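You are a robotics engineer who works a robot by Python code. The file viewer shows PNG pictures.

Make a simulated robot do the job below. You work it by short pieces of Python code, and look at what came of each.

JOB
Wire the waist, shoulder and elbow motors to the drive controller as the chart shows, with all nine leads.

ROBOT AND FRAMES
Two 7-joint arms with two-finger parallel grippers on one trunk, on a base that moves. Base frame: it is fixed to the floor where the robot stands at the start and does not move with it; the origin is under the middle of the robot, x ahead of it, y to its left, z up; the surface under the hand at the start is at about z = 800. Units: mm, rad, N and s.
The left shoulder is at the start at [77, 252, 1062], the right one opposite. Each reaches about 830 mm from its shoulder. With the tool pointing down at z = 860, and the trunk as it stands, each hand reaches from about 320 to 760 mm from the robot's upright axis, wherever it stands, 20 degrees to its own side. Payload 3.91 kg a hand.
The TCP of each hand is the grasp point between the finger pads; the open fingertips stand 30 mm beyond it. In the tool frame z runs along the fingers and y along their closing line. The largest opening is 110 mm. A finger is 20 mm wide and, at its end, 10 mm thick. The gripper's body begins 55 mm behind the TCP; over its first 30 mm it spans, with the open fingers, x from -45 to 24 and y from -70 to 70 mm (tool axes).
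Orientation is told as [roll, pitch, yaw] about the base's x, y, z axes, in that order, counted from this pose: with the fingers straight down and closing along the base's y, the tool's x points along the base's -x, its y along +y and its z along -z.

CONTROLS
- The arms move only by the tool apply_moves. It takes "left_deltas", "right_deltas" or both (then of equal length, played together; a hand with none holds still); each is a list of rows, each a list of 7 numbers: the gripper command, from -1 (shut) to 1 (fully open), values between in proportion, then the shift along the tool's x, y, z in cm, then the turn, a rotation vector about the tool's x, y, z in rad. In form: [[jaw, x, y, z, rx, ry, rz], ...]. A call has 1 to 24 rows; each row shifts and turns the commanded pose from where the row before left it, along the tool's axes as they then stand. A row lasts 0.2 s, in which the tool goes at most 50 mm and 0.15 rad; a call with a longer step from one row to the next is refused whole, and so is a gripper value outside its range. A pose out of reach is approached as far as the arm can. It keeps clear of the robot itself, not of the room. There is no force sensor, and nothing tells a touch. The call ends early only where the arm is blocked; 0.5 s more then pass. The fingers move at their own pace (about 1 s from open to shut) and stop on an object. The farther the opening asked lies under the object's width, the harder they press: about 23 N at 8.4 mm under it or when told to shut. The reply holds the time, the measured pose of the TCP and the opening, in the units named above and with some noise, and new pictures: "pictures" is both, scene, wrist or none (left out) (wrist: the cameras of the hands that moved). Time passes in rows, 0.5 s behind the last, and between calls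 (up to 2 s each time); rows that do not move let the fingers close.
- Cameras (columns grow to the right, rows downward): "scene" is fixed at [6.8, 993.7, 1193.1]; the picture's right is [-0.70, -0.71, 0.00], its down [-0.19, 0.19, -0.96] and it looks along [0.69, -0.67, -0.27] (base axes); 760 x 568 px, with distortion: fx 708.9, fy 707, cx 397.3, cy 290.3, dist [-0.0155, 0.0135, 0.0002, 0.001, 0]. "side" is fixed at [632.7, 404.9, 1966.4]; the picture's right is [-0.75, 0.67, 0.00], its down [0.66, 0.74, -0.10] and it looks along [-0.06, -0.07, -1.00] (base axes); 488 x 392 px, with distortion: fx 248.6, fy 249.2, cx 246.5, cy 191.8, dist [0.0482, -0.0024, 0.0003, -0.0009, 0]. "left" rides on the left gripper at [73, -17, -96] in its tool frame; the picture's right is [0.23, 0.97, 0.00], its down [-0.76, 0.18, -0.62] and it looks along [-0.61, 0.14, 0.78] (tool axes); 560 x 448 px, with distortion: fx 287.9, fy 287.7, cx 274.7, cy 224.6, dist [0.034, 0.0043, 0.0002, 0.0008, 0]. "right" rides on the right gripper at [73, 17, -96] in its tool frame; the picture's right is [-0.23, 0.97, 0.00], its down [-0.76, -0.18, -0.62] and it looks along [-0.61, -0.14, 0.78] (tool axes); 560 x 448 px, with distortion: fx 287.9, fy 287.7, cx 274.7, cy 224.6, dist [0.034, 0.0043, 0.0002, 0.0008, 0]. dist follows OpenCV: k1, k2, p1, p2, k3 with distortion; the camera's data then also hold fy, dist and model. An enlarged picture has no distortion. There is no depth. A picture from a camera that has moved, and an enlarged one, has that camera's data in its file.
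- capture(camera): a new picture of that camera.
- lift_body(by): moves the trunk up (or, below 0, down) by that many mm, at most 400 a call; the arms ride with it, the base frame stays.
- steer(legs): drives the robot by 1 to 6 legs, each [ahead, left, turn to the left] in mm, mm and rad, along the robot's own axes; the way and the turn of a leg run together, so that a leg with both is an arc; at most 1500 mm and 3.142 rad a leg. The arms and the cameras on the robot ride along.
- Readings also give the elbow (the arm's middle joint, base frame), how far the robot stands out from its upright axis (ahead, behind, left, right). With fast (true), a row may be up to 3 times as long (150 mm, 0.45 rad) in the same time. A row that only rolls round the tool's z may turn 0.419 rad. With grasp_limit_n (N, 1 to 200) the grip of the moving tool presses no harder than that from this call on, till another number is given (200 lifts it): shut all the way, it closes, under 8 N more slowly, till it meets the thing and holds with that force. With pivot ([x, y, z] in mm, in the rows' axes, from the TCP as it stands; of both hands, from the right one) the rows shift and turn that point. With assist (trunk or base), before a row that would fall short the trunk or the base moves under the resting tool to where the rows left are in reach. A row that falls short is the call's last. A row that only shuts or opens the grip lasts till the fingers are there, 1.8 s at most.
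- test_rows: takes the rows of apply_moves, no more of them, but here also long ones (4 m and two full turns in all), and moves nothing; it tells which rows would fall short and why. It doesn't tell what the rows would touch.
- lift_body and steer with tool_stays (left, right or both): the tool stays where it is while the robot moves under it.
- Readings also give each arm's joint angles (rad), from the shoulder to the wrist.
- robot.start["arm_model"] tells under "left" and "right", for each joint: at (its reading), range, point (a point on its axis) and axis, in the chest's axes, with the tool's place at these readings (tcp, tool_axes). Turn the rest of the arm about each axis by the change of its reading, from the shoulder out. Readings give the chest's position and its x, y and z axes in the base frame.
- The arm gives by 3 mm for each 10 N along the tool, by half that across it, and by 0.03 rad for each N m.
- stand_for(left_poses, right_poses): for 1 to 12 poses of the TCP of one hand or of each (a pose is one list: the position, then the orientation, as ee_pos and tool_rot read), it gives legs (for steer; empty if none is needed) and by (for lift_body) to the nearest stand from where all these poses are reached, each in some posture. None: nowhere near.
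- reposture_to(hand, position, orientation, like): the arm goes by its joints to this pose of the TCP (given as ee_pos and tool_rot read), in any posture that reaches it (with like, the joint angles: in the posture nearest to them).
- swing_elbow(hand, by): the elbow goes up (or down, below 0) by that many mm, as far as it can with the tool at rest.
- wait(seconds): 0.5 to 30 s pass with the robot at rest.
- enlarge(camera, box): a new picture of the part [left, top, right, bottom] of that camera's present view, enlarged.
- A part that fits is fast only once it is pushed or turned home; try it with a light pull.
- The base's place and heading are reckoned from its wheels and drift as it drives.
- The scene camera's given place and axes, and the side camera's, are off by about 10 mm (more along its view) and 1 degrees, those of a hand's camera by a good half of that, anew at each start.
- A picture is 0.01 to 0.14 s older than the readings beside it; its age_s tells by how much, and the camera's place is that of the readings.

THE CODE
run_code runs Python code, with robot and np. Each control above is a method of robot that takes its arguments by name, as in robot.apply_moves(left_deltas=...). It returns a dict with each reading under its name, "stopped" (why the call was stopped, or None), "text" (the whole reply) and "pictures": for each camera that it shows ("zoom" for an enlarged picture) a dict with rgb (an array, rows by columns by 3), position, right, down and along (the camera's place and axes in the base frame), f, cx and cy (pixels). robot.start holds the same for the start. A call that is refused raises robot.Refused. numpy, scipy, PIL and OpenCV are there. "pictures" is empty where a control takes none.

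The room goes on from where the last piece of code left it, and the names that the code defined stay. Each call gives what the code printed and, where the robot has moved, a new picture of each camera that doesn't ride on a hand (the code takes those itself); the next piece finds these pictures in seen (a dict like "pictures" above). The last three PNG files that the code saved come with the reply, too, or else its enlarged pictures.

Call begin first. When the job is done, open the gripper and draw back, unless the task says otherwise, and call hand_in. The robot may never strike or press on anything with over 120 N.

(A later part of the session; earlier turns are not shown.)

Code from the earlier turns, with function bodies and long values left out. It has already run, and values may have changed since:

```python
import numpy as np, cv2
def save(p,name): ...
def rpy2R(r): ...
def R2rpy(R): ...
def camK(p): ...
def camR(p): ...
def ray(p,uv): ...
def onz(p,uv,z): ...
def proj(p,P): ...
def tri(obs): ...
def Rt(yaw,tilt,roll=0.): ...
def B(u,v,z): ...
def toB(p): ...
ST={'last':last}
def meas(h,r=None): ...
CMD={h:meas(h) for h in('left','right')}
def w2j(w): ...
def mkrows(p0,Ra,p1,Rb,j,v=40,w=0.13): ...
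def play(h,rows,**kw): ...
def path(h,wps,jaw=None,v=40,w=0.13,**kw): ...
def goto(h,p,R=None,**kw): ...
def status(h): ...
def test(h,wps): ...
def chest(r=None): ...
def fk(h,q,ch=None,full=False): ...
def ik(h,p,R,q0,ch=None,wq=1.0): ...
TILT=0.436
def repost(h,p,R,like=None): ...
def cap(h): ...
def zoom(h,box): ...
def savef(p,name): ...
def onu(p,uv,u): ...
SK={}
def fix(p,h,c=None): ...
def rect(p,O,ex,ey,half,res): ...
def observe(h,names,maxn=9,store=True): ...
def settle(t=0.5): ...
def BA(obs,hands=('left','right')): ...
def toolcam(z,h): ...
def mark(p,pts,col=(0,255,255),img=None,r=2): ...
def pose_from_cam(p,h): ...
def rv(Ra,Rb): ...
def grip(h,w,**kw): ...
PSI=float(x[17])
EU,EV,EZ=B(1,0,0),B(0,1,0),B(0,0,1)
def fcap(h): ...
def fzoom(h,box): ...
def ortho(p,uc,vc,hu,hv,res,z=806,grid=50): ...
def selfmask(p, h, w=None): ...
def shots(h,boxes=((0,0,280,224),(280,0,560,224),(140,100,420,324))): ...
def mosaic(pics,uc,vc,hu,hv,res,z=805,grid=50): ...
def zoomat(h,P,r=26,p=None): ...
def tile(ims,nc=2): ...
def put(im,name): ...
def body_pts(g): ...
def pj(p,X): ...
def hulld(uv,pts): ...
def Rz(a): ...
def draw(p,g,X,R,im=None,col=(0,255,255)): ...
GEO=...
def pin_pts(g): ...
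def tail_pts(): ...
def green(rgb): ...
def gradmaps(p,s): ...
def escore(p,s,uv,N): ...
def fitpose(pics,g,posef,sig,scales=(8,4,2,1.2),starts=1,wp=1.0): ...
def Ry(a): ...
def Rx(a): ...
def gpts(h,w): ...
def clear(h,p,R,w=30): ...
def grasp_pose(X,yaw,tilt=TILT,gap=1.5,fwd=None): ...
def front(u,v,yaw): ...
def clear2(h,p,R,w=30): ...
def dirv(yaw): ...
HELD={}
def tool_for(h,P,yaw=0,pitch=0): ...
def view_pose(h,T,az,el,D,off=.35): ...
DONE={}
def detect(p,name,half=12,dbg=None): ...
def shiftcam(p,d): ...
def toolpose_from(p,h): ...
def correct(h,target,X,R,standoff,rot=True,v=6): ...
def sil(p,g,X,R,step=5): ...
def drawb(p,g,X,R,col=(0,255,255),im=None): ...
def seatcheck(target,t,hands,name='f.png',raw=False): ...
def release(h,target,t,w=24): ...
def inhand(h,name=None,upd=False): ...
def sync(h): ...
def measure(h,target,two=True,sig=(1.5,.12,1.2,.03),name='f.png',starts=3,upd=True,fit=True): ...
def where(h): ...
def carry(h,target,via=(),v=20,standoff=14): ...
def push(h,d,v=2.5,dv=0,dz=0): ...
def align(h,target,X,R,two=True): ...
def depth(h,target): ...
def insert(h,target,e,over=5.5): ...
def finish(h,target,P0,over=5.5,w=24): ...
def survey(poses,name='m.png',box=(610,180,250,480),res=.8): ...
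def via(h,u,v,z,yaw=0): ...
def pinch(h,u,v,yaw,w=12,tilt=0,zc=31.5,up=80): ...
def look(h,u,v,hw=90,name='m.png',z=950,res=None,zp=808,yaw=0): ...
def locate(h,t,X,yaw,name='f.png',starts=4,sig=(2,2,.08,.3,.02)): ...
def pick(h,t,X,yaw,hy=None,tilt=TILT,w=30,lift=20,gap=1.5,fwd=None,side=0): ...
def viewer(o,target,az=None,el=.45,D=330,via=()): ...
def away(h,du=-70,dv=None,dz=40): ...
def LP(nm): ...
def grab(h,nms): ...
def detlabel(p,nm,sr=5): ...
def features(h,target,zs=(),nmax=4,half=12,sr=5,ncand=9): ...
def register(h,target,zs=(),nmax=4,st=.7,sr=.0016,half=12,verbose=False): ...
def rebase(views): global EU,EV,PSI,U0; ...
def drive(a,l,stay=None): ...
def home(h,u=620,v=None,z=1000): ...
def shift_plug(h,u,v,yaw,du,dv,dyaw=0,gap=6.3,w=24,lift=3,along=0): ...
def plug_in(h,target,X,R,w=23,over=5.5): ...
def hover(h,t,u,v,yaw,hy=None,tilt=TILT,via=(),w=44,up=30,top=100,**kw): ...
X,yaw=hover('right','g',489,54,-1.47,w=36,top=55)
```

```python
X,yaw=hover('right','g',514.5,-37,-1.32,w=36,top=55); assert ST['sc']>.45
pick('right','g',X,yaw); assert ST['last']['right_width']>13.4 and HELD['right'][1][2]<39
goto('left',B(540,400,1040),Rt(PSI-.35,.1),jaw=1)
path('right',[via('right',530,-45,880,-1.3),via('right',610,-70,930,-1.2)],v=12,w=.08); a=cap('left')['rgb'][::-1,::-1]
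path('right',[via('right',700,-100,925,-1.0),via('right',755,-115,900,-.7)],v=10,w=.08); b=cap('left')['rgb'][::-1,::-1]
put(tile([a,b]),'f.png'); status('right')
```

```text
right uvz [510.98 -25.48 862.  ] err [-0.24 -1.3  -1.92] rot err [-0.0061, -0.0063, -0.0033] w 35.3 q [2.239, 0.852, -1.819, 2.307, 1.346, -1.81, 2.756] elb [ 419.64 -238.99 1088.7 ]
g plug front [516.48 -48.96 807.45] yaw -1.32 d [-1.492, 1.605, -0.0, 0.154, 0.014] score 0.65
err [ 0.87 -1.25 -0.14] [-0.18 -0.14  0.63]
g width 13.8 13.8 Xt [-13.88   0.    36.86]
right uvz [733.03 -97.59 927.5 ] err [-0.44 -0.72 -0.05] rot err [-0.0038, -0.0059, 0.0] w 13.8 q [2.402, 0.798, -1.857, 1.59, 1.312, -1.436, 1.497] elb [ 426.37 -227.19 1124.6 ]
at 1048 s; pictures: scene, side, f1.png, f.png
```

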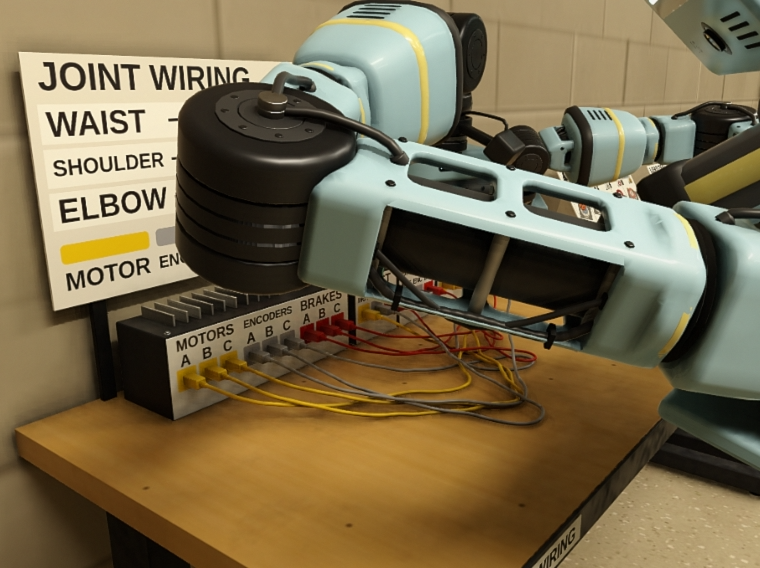

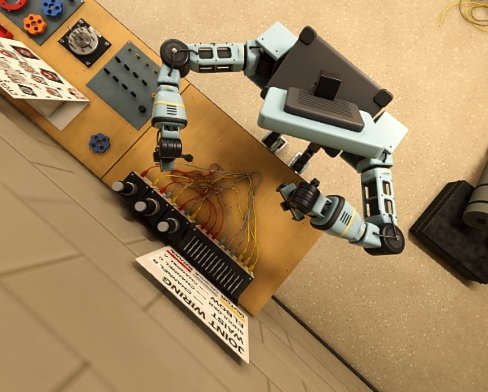

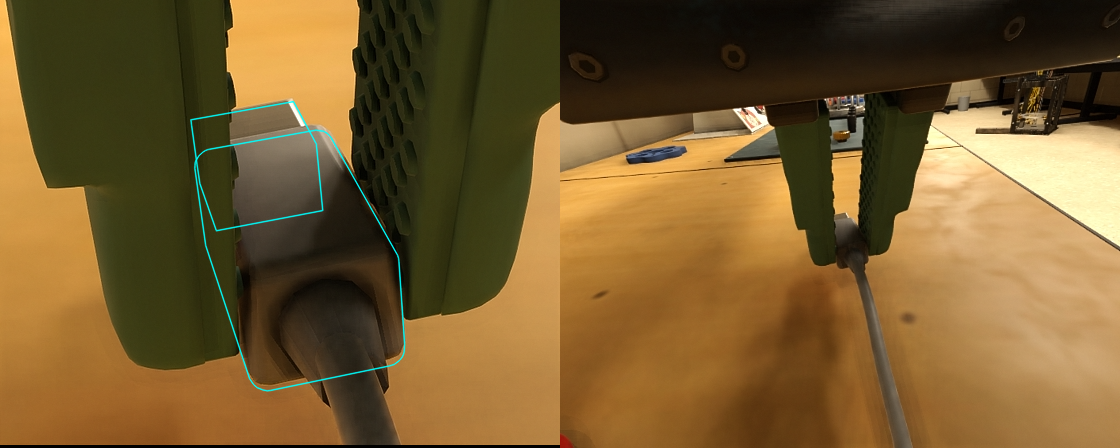

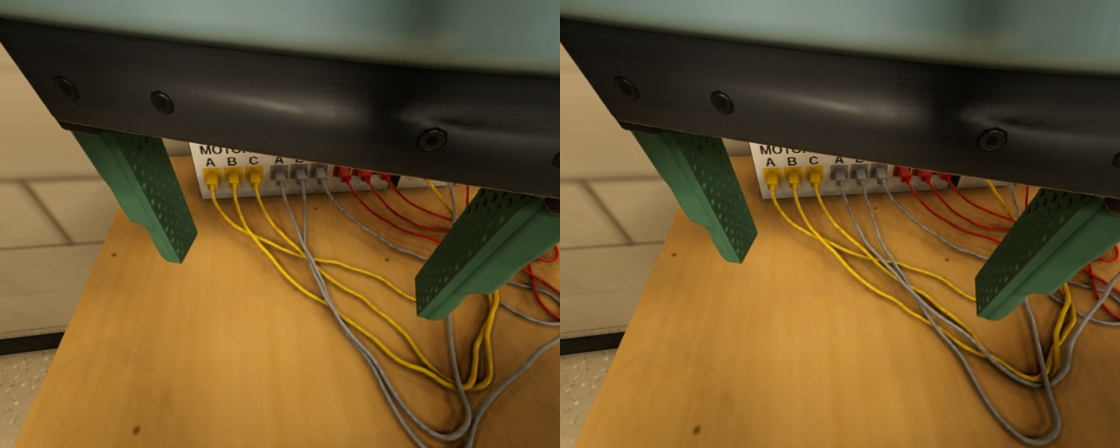

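```python
carry('right','Ee',via=[via('right',778,-121,888,-.15)],v=8)
put(cap('left')['rgb'][::-1,::-1],'l.png')
viewer('left','Ee',D=370,el=.5,via=[(B(620,330,1040),Rt(PSI-.8,.5))])
X,R,e,ang=measure('right','Ee'); status('right')
```

```text
reg right ['SbL', 'SeL'] dt [ 0.32 -0.64 -0.96] dr [-0.51  0.59 -0.81] res 0.02
 reg left ['Ee', 'EeL', 'EbL', 'SbL'] dt [-0.43  0.23  0.31] dr [ 0.06 -3.89  0.33] res 0.26
tip-socket [-13.66  -0.98   2.12] rpy [-0.003, 0.003, -0.002] d [-0.24, 0.019, 0.522, 0.006] score 0.32 Xt [-13.88   0.02  36.28] nreg 2
right uvz [ 792.64 -121.77  879.4 ] err [ 0.06 -0.88  1.13] rot err [-0.0026, -0.0014, -0.0022] w 13.8 q [2.244, 0.817, -1.826, 1.325, 1.461, -1.047, 0.555] elb [ 426.77 -232.49 1091.  ]
at 1055 s; pictures: scene, side, l.png, f.png
```

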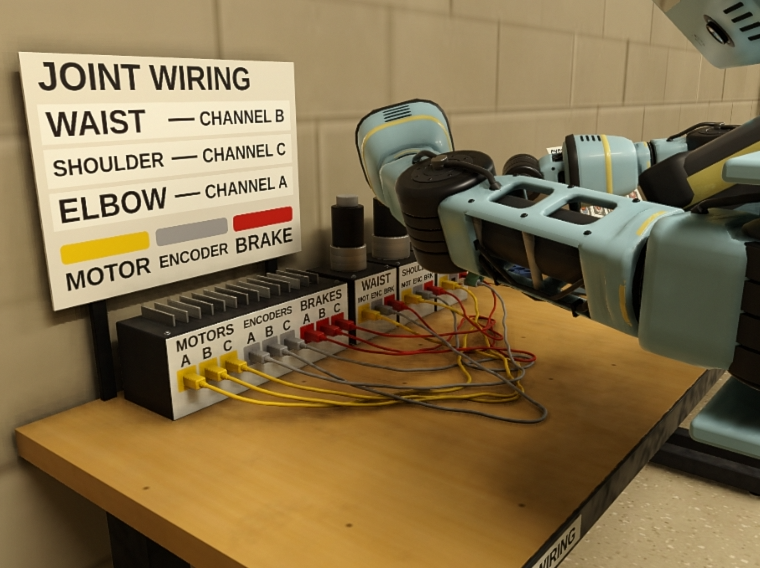

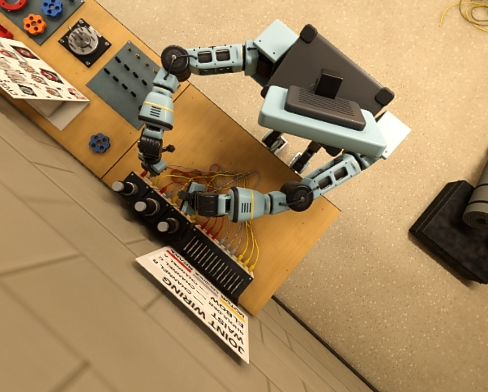

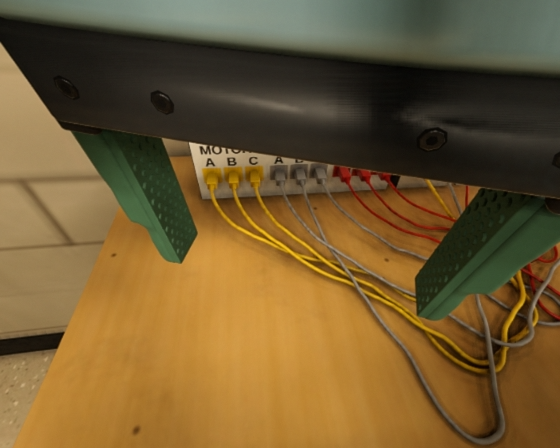

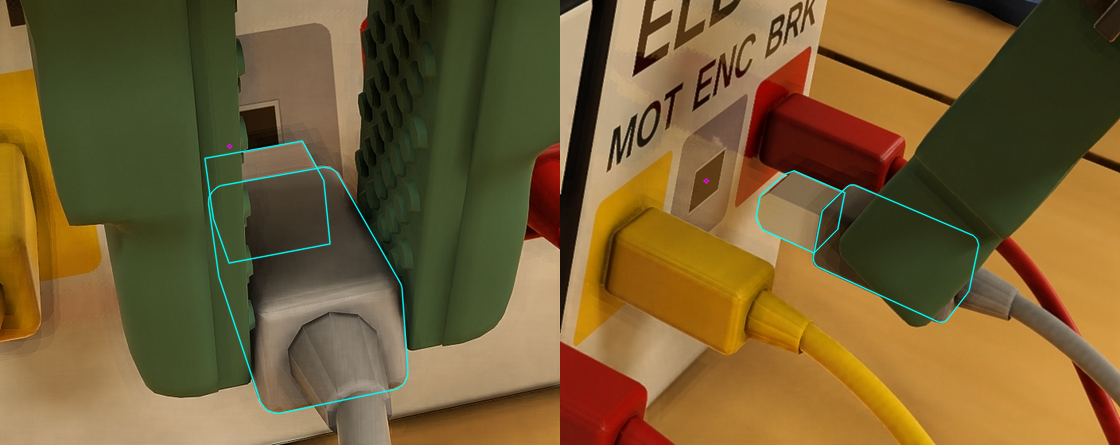

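```python
x=plug_in('right','Ee',X,R,w=22)
print(len(DONE))
```

```text
reg right ['SbL', 'SeL'] dt [-0.51  0.42  1.26] dr [ 0.46 -0.69  0.85] res 0.03
tip-socket [-5.4  -0.45  0.47] rpy [0.004, -0.002, -0.002] d [-0.336, -0.006, 0.235, 0.0] score 0.3 Xt [-13.68  -0.01  35.93] nreg 2
 reg right ['SbL'] dt [ 0.19 -0.22  0.29] dr [ 0.07 -0.26 -0.23] res 0.0
tip-socket [3.53 0.26 0.11] rpy [0.004, 0.001, -0.002] d [0.0, 0.0, 0.0, 0.0] score 0 Xt [-13.68  -0.01  35.93] nreg 1
 reg right ['SbL'] dt [-0.19  0.35 -0.09] dr [0.05 0.12 0.31] res 0.0
tip-socket [11.96 -0.2   0.46] rpy [0.004, 0.011, 0.0] d [0.0, 0.0, 0.0, 0.0] score 0 Xt [-13.68  -0.01  35.93] nreg 1
 reg right ['SbL'] dt [-0.19  0.35 -0.08] dr [0.05 0.11 0.3 ] res 0.0
Ee front face - socket [2.34, -0.438, -0.696, -0.036, 0.004, -0.046] score 0.24
Traceback (most recent call last):
  File "code105", line 2, in <module>
    x=plug_in('right','Ee',X,R,w=22)
  File "code73", line 4, in plug_in
    if e3[0]<l-.6 or x[0]<-1.3: raise RuntimeError('check seat')
                                ^^^^^^^^^^^^^^^^^^^^^^^^^^^^^^^^
RuntimeError: check seat
at 1061 s; pictures: scene, side, f.png, f2.png
```

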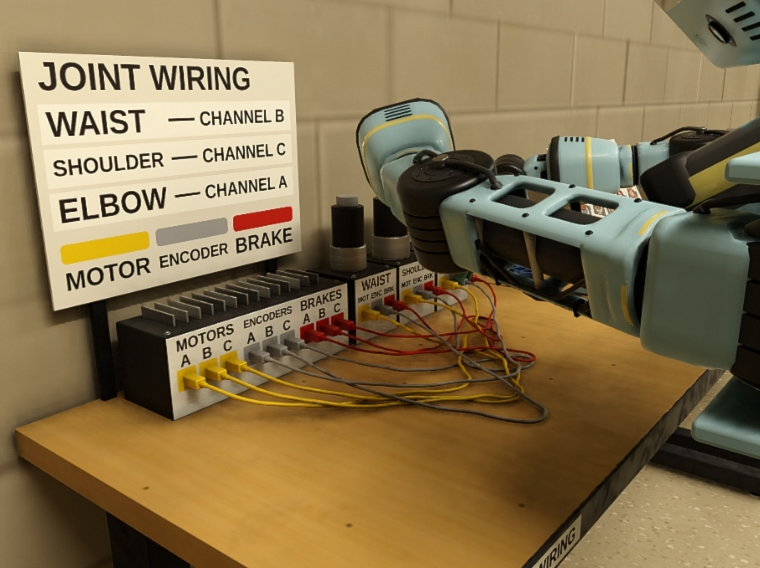

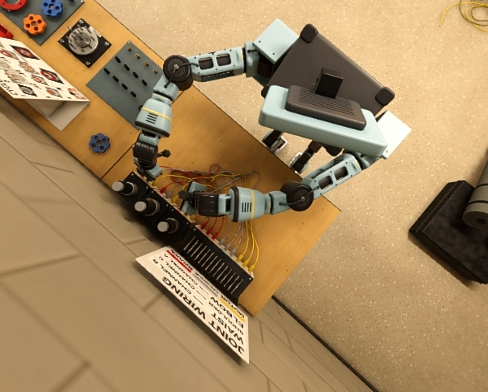

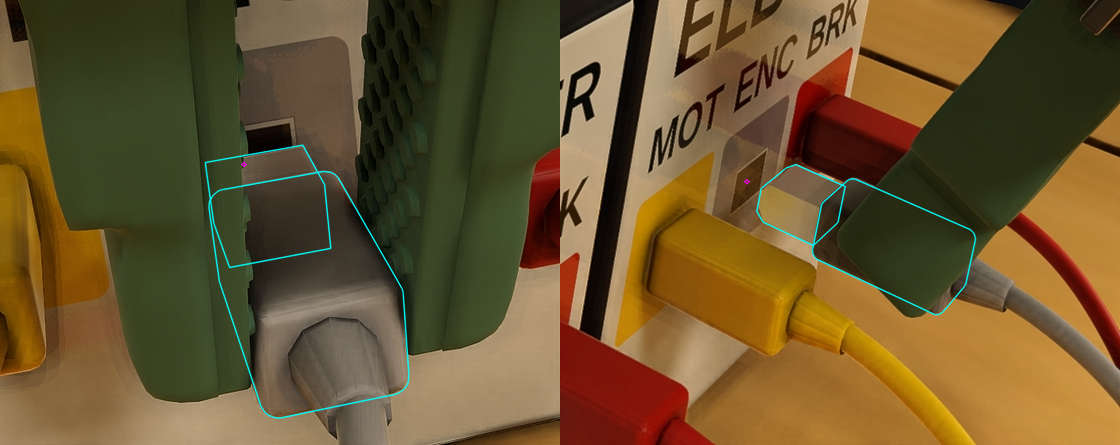

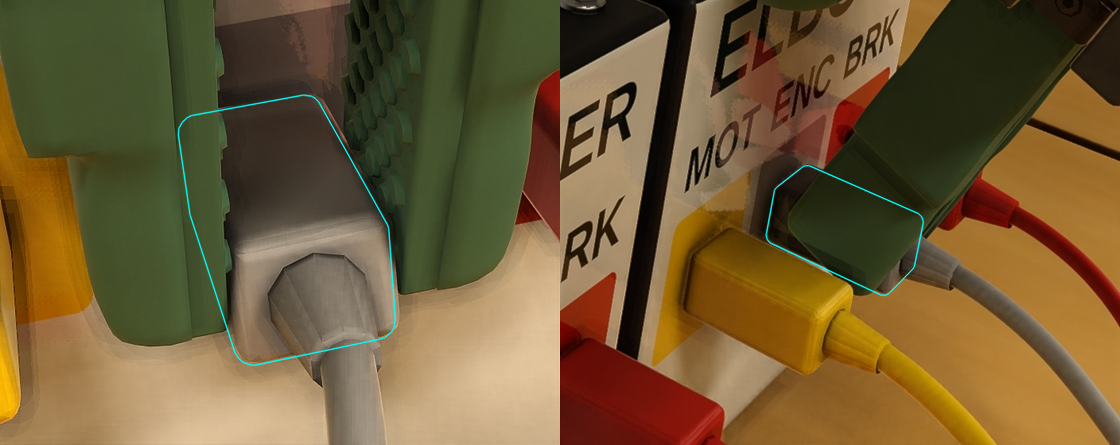

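```python
def sidepatch():
    settle(); z=zoom('left',ST['box']); return z
pl_=fcap('left'); uv=proj(pl_,SK['Ee']-EU*25)[0]; ST['box']=[uv[0]-47,uv[1]-37,uv[0]+46,uv[1]+37]
za=sidepatch(); push('right',1.5,v=.75); zb=sidepatch()
def shift(za,zb,P,r=22):
    c=proj(fix(za,'left'),P)[0].astype(int); g=lambda z:z['rgb'].astype(np.float32)
    T=g(za)[c[1]-r:c[1]+r,c[0]-r:c[0]+r]; W=g(zb)[c[1]-r-15:c[1]+r+15,c[0]-r-15:c[0]+r+15]
    m=cv2.matchTemplate(W,T,cv2.TM_CCOEFF_NORMED); iy,ix=np.unravel_index(m.argmax(),m.shape); return (ix-15,iy-15),round(float(m.max()),2)
print('tail px',shift(za,zb,SK['Ee']-EU*37),'neighbour px',shift(za,zb,SK['Em']-EU*37),'mm/px',np.linalg.norm(SK['Ee']-za['position'])/za['f'])
print('cmd past seat',toB(CMD['right'][0]-ST['P0'])); status('right')
x=finish('right','Ee',ST['P0'],over=6.5,w=22); print(len(DONE))
```

```text
tail px ((np.int64(2), np.int64(0)), 0.99) neighbour px ((np.int64(2), np.int64(-1)), 0.97) mm/px 0.215514183082628
cmd past seat [ 7.    0.22 -0.24]
right uvz [ 820.5  -120.17  877.7 ] err [-6.06 -0.35  1.91] rot err [-0.0025, 0.0148, -0.0023] w 13.8 q [2.204, 0.721, -1.785, 1.134, 1.517, -1.056, 0.447] elb [ 451.5 -210.7 1085.4]
 reg right ['SbL'] dt [ 0.18 -0.2   0.24] dr [ 0.05 -0.21 -0.2 ] res 0.0
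tip-socket [11.84 -0.33  0.49] rpy [0.003, 0.016, -0.0] d [0.0, 0.0, 0.0, 0.0] score 0 Xt [-13.68  -0.01  35.93] nreg 1
 reg right ['SbL'] dt [-0.32  0.89  0.18] dr [ 0.26 -0.02  0.69] res 0.01
tip-socket [12.73  0.1   0.24] rpy [0.004, -0.009, -0.001] d [0.0, 0.0, 0.0, 0.0] score 0 Xt [-13.68  -0.01  35.93] nreg 1
pull test: moved 0.89
 reg right ['SbL', 'SeL'] dt [-0.27  0.08 -0.52] dr [-0.18  0.54  0.1 ] res 0.01
Ee front face - socket [-0.301, 0.111, 0.123, 0.014, -0.001, 0.01] score 0.57
18
at 1069 s; pictures: scene, side, f3.png
```

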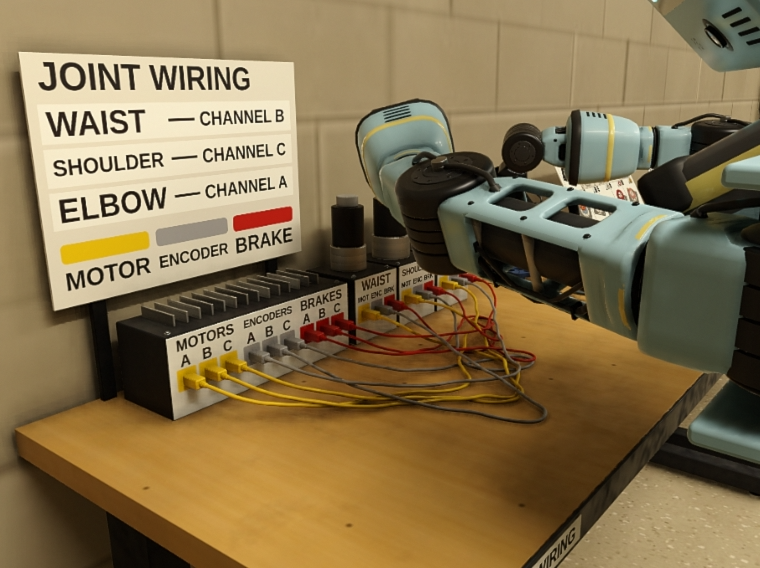

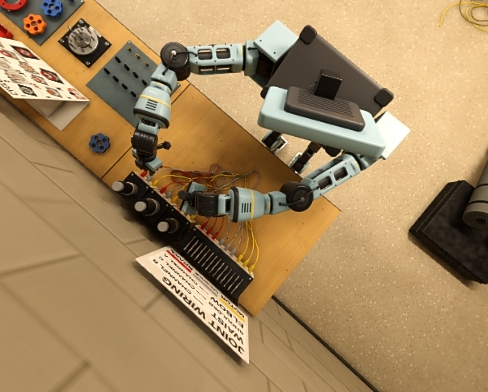

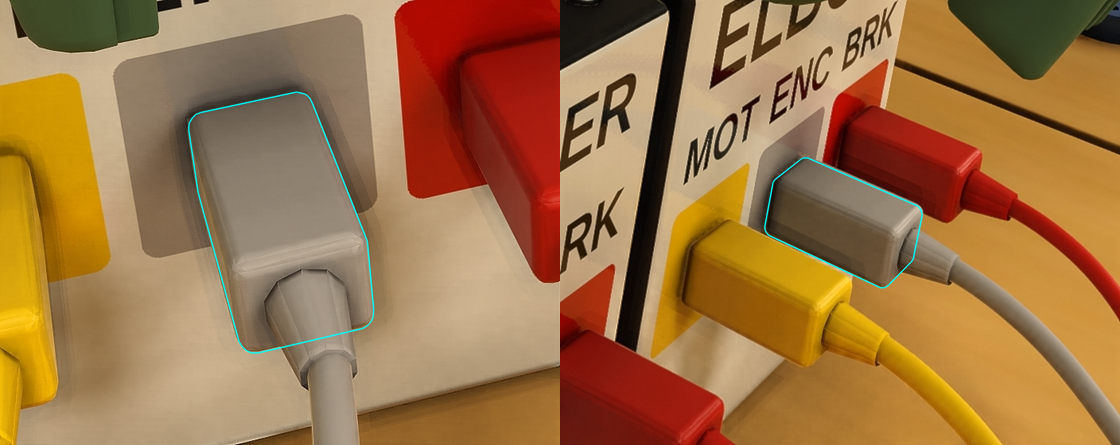

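```python
away('left'); goto('left',B(660,450,1000),Rt(PSI,TILT),jaw=1)
ims=[]
for h,nms in(('right',['Em','Ee','Eb']),('right',['Sm','Se','Sb']),('right',['Wm','We','Wb']),('left',['Am','Bm','Cm']),('left',['Ae','Be','Ce']),('left',['Ab','Bb','Cb'])):
    if nms[0]=='Am': home('right',620,-100)
    v=toB(SK[nms[1]])[1]
    goto(h,B(765,v,955),Rt(PSI,.25),jaw=1); settle(); d,n=register(h,nms[1],nmax=5); p=fcap(h)
    z=shiftcam(zoomat(h,SK[nms[1]]-EU*10+EZ*8,62,p),d); im=None; out=[]
    for nm in nms:
        g=dict(GEO[DONE[nm]],nopin=True); zz=shiftcam(zoomat(h,SK[nm]-EU*14,26,p),d)
        (Xf,Rf),x,sc_=fitpose([zz],g,lambda x:(SK[nm]+B(x[0],x[1],0),Rz(PSI)@Rx(x[2])),(1.5,.3,.03),scales=(4,2,1.2),starts=3)
        out.append((nm,round(float(x[0]),2),round(float(sc_),2))); im=drawb(z,g,SK[nm],Rz(PSI),im=im)
    print(n,out); ims.append(im[::-1,::-1])
put(tile(ims,2),'f.png')
```

```text
4 [('Em', -0.35, 0.66), ('Ee', -0.2, 0.51), ('Eb', -0.13, 0.78)]
5 [('Sm', -0.13, 0.71), ('Se', -0.24, 0.49), ('Sb', -0.21, 0.76)]
5 [('Wm', -0.43, 0.7), ('We', -0.28, 0.47), ('Wb', 0.18, 0.76)]
4 [('Am', -0.39, 0.67), ('Bm', -0.43, 0.71), ('Cm', -0.37, 0.71)]
5 [('Ae', -0.35, 0.45), ('Be', -0.4, 0.49), ('Ce', -0.45, 0.42)]
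5 [('Ab', 0.5, 0.77), ('Bb', -0.34, 0.79), ('Cb', -0.22, 0.79)]
at 1085 s; pictures: scene, side, f.png
```

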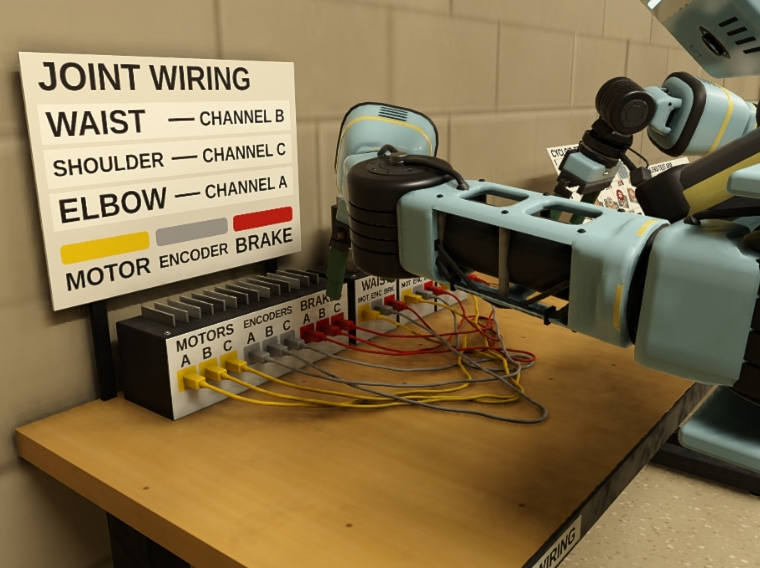

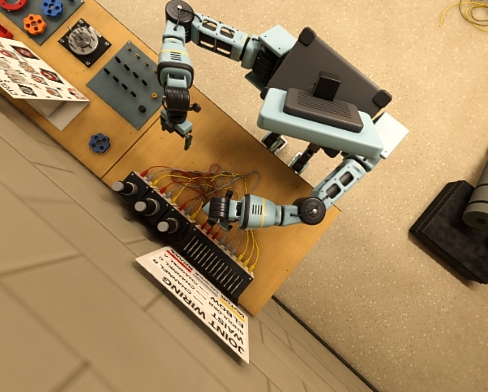

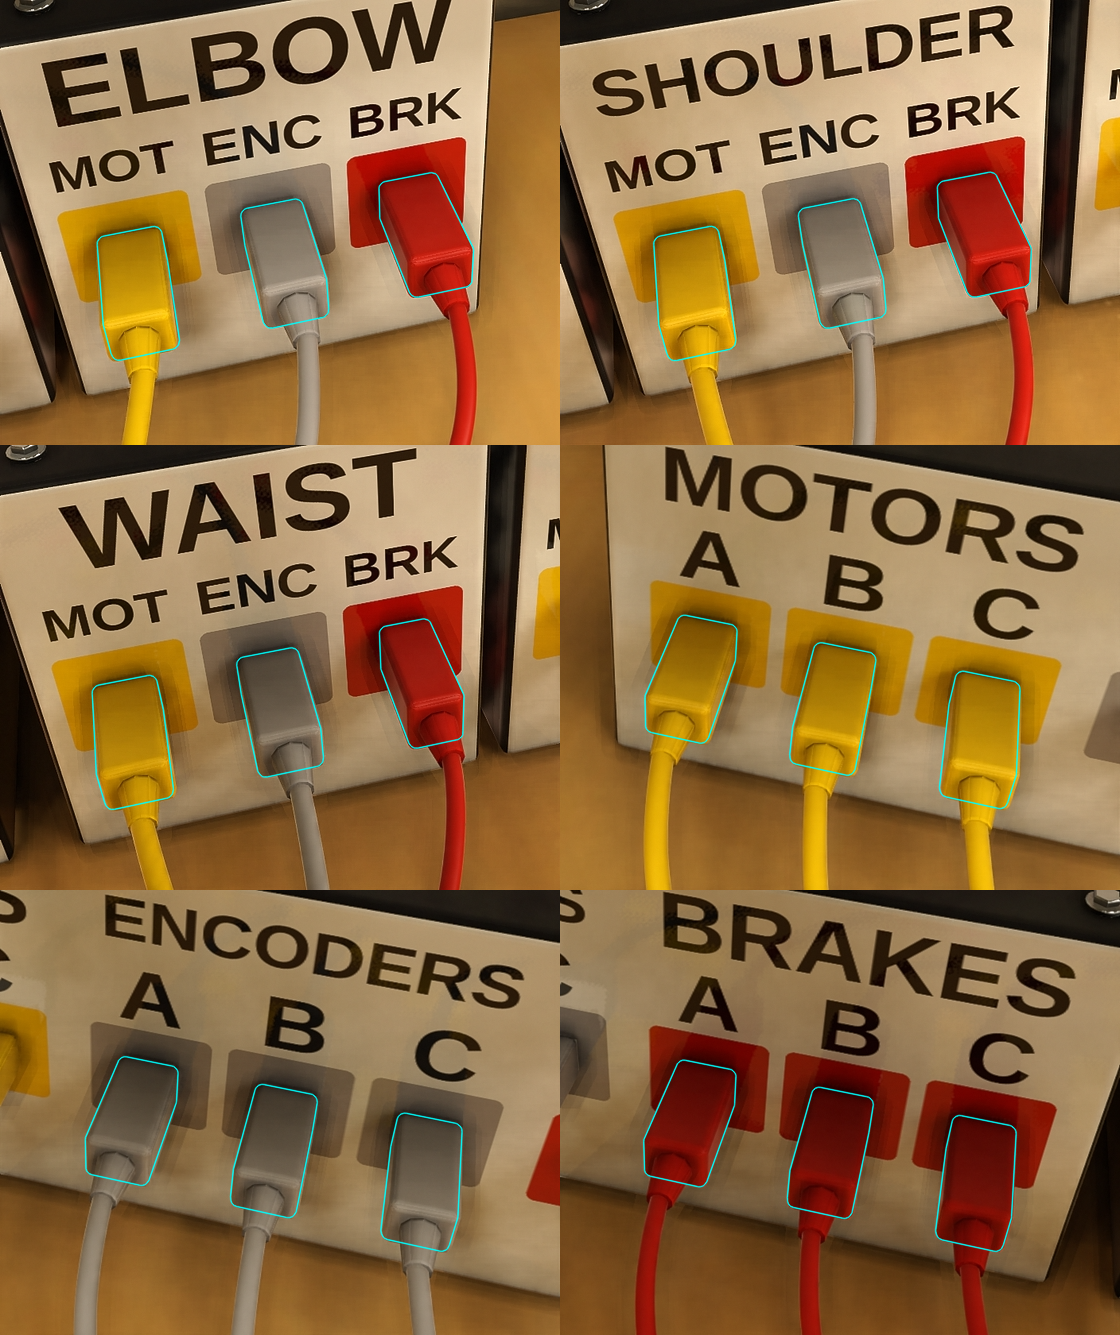

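```python
away('left'); goto('left',B(540,500,1060),Rt(PSI,TILT),jaw=1); goto('right',B(540,-60,1060),Rt(PSI,TILT),jaw=1)
drive(-220,-150); settle(2)
print(ST['last']['left_width'],ST['last']['right_width'],toB(meas('left')[0]),toB(meas('right')[0]))
put(zoom('side',[100,130,300,310])['rgb'],'z.png')
put(tile([robot.start['pictures']['side']['rgb'],cap('side')['rgb']]),'f.png')
```

```text
base [-120.5, 85.3, 0.122] None
109.4 109.8 [ 324.08  355.4  1060.7 ] [ 320.32 -207.04 1060.8 ]
at 1095 s; pictures: scene, side, z.png, f.png
```

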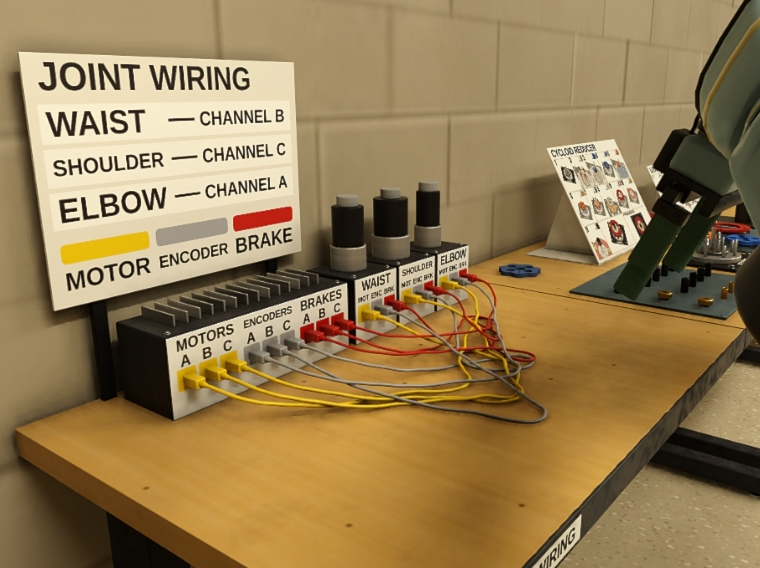

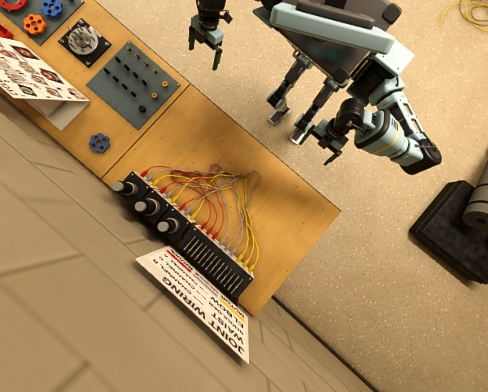

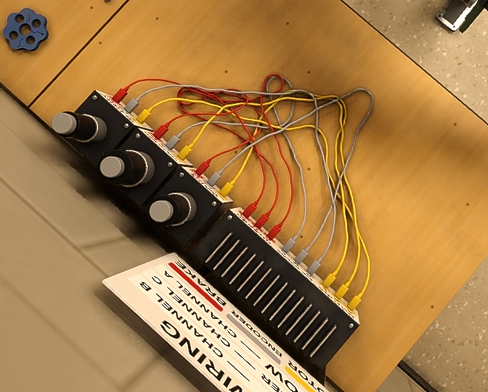

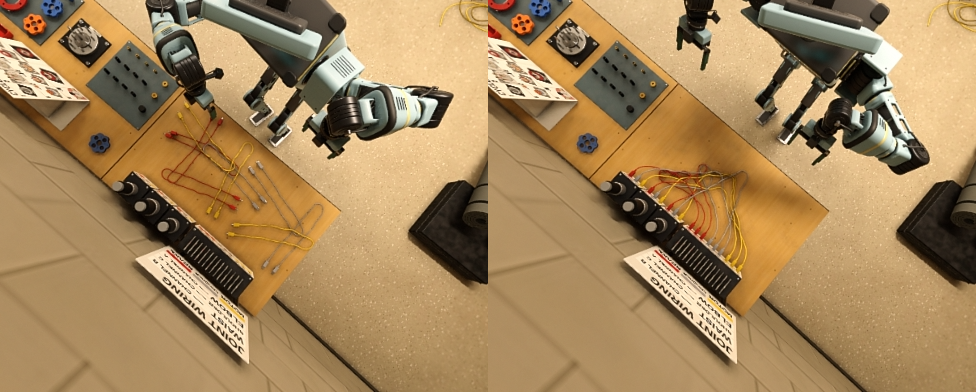

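Request:
hand_in()

```text
Handed in.
```

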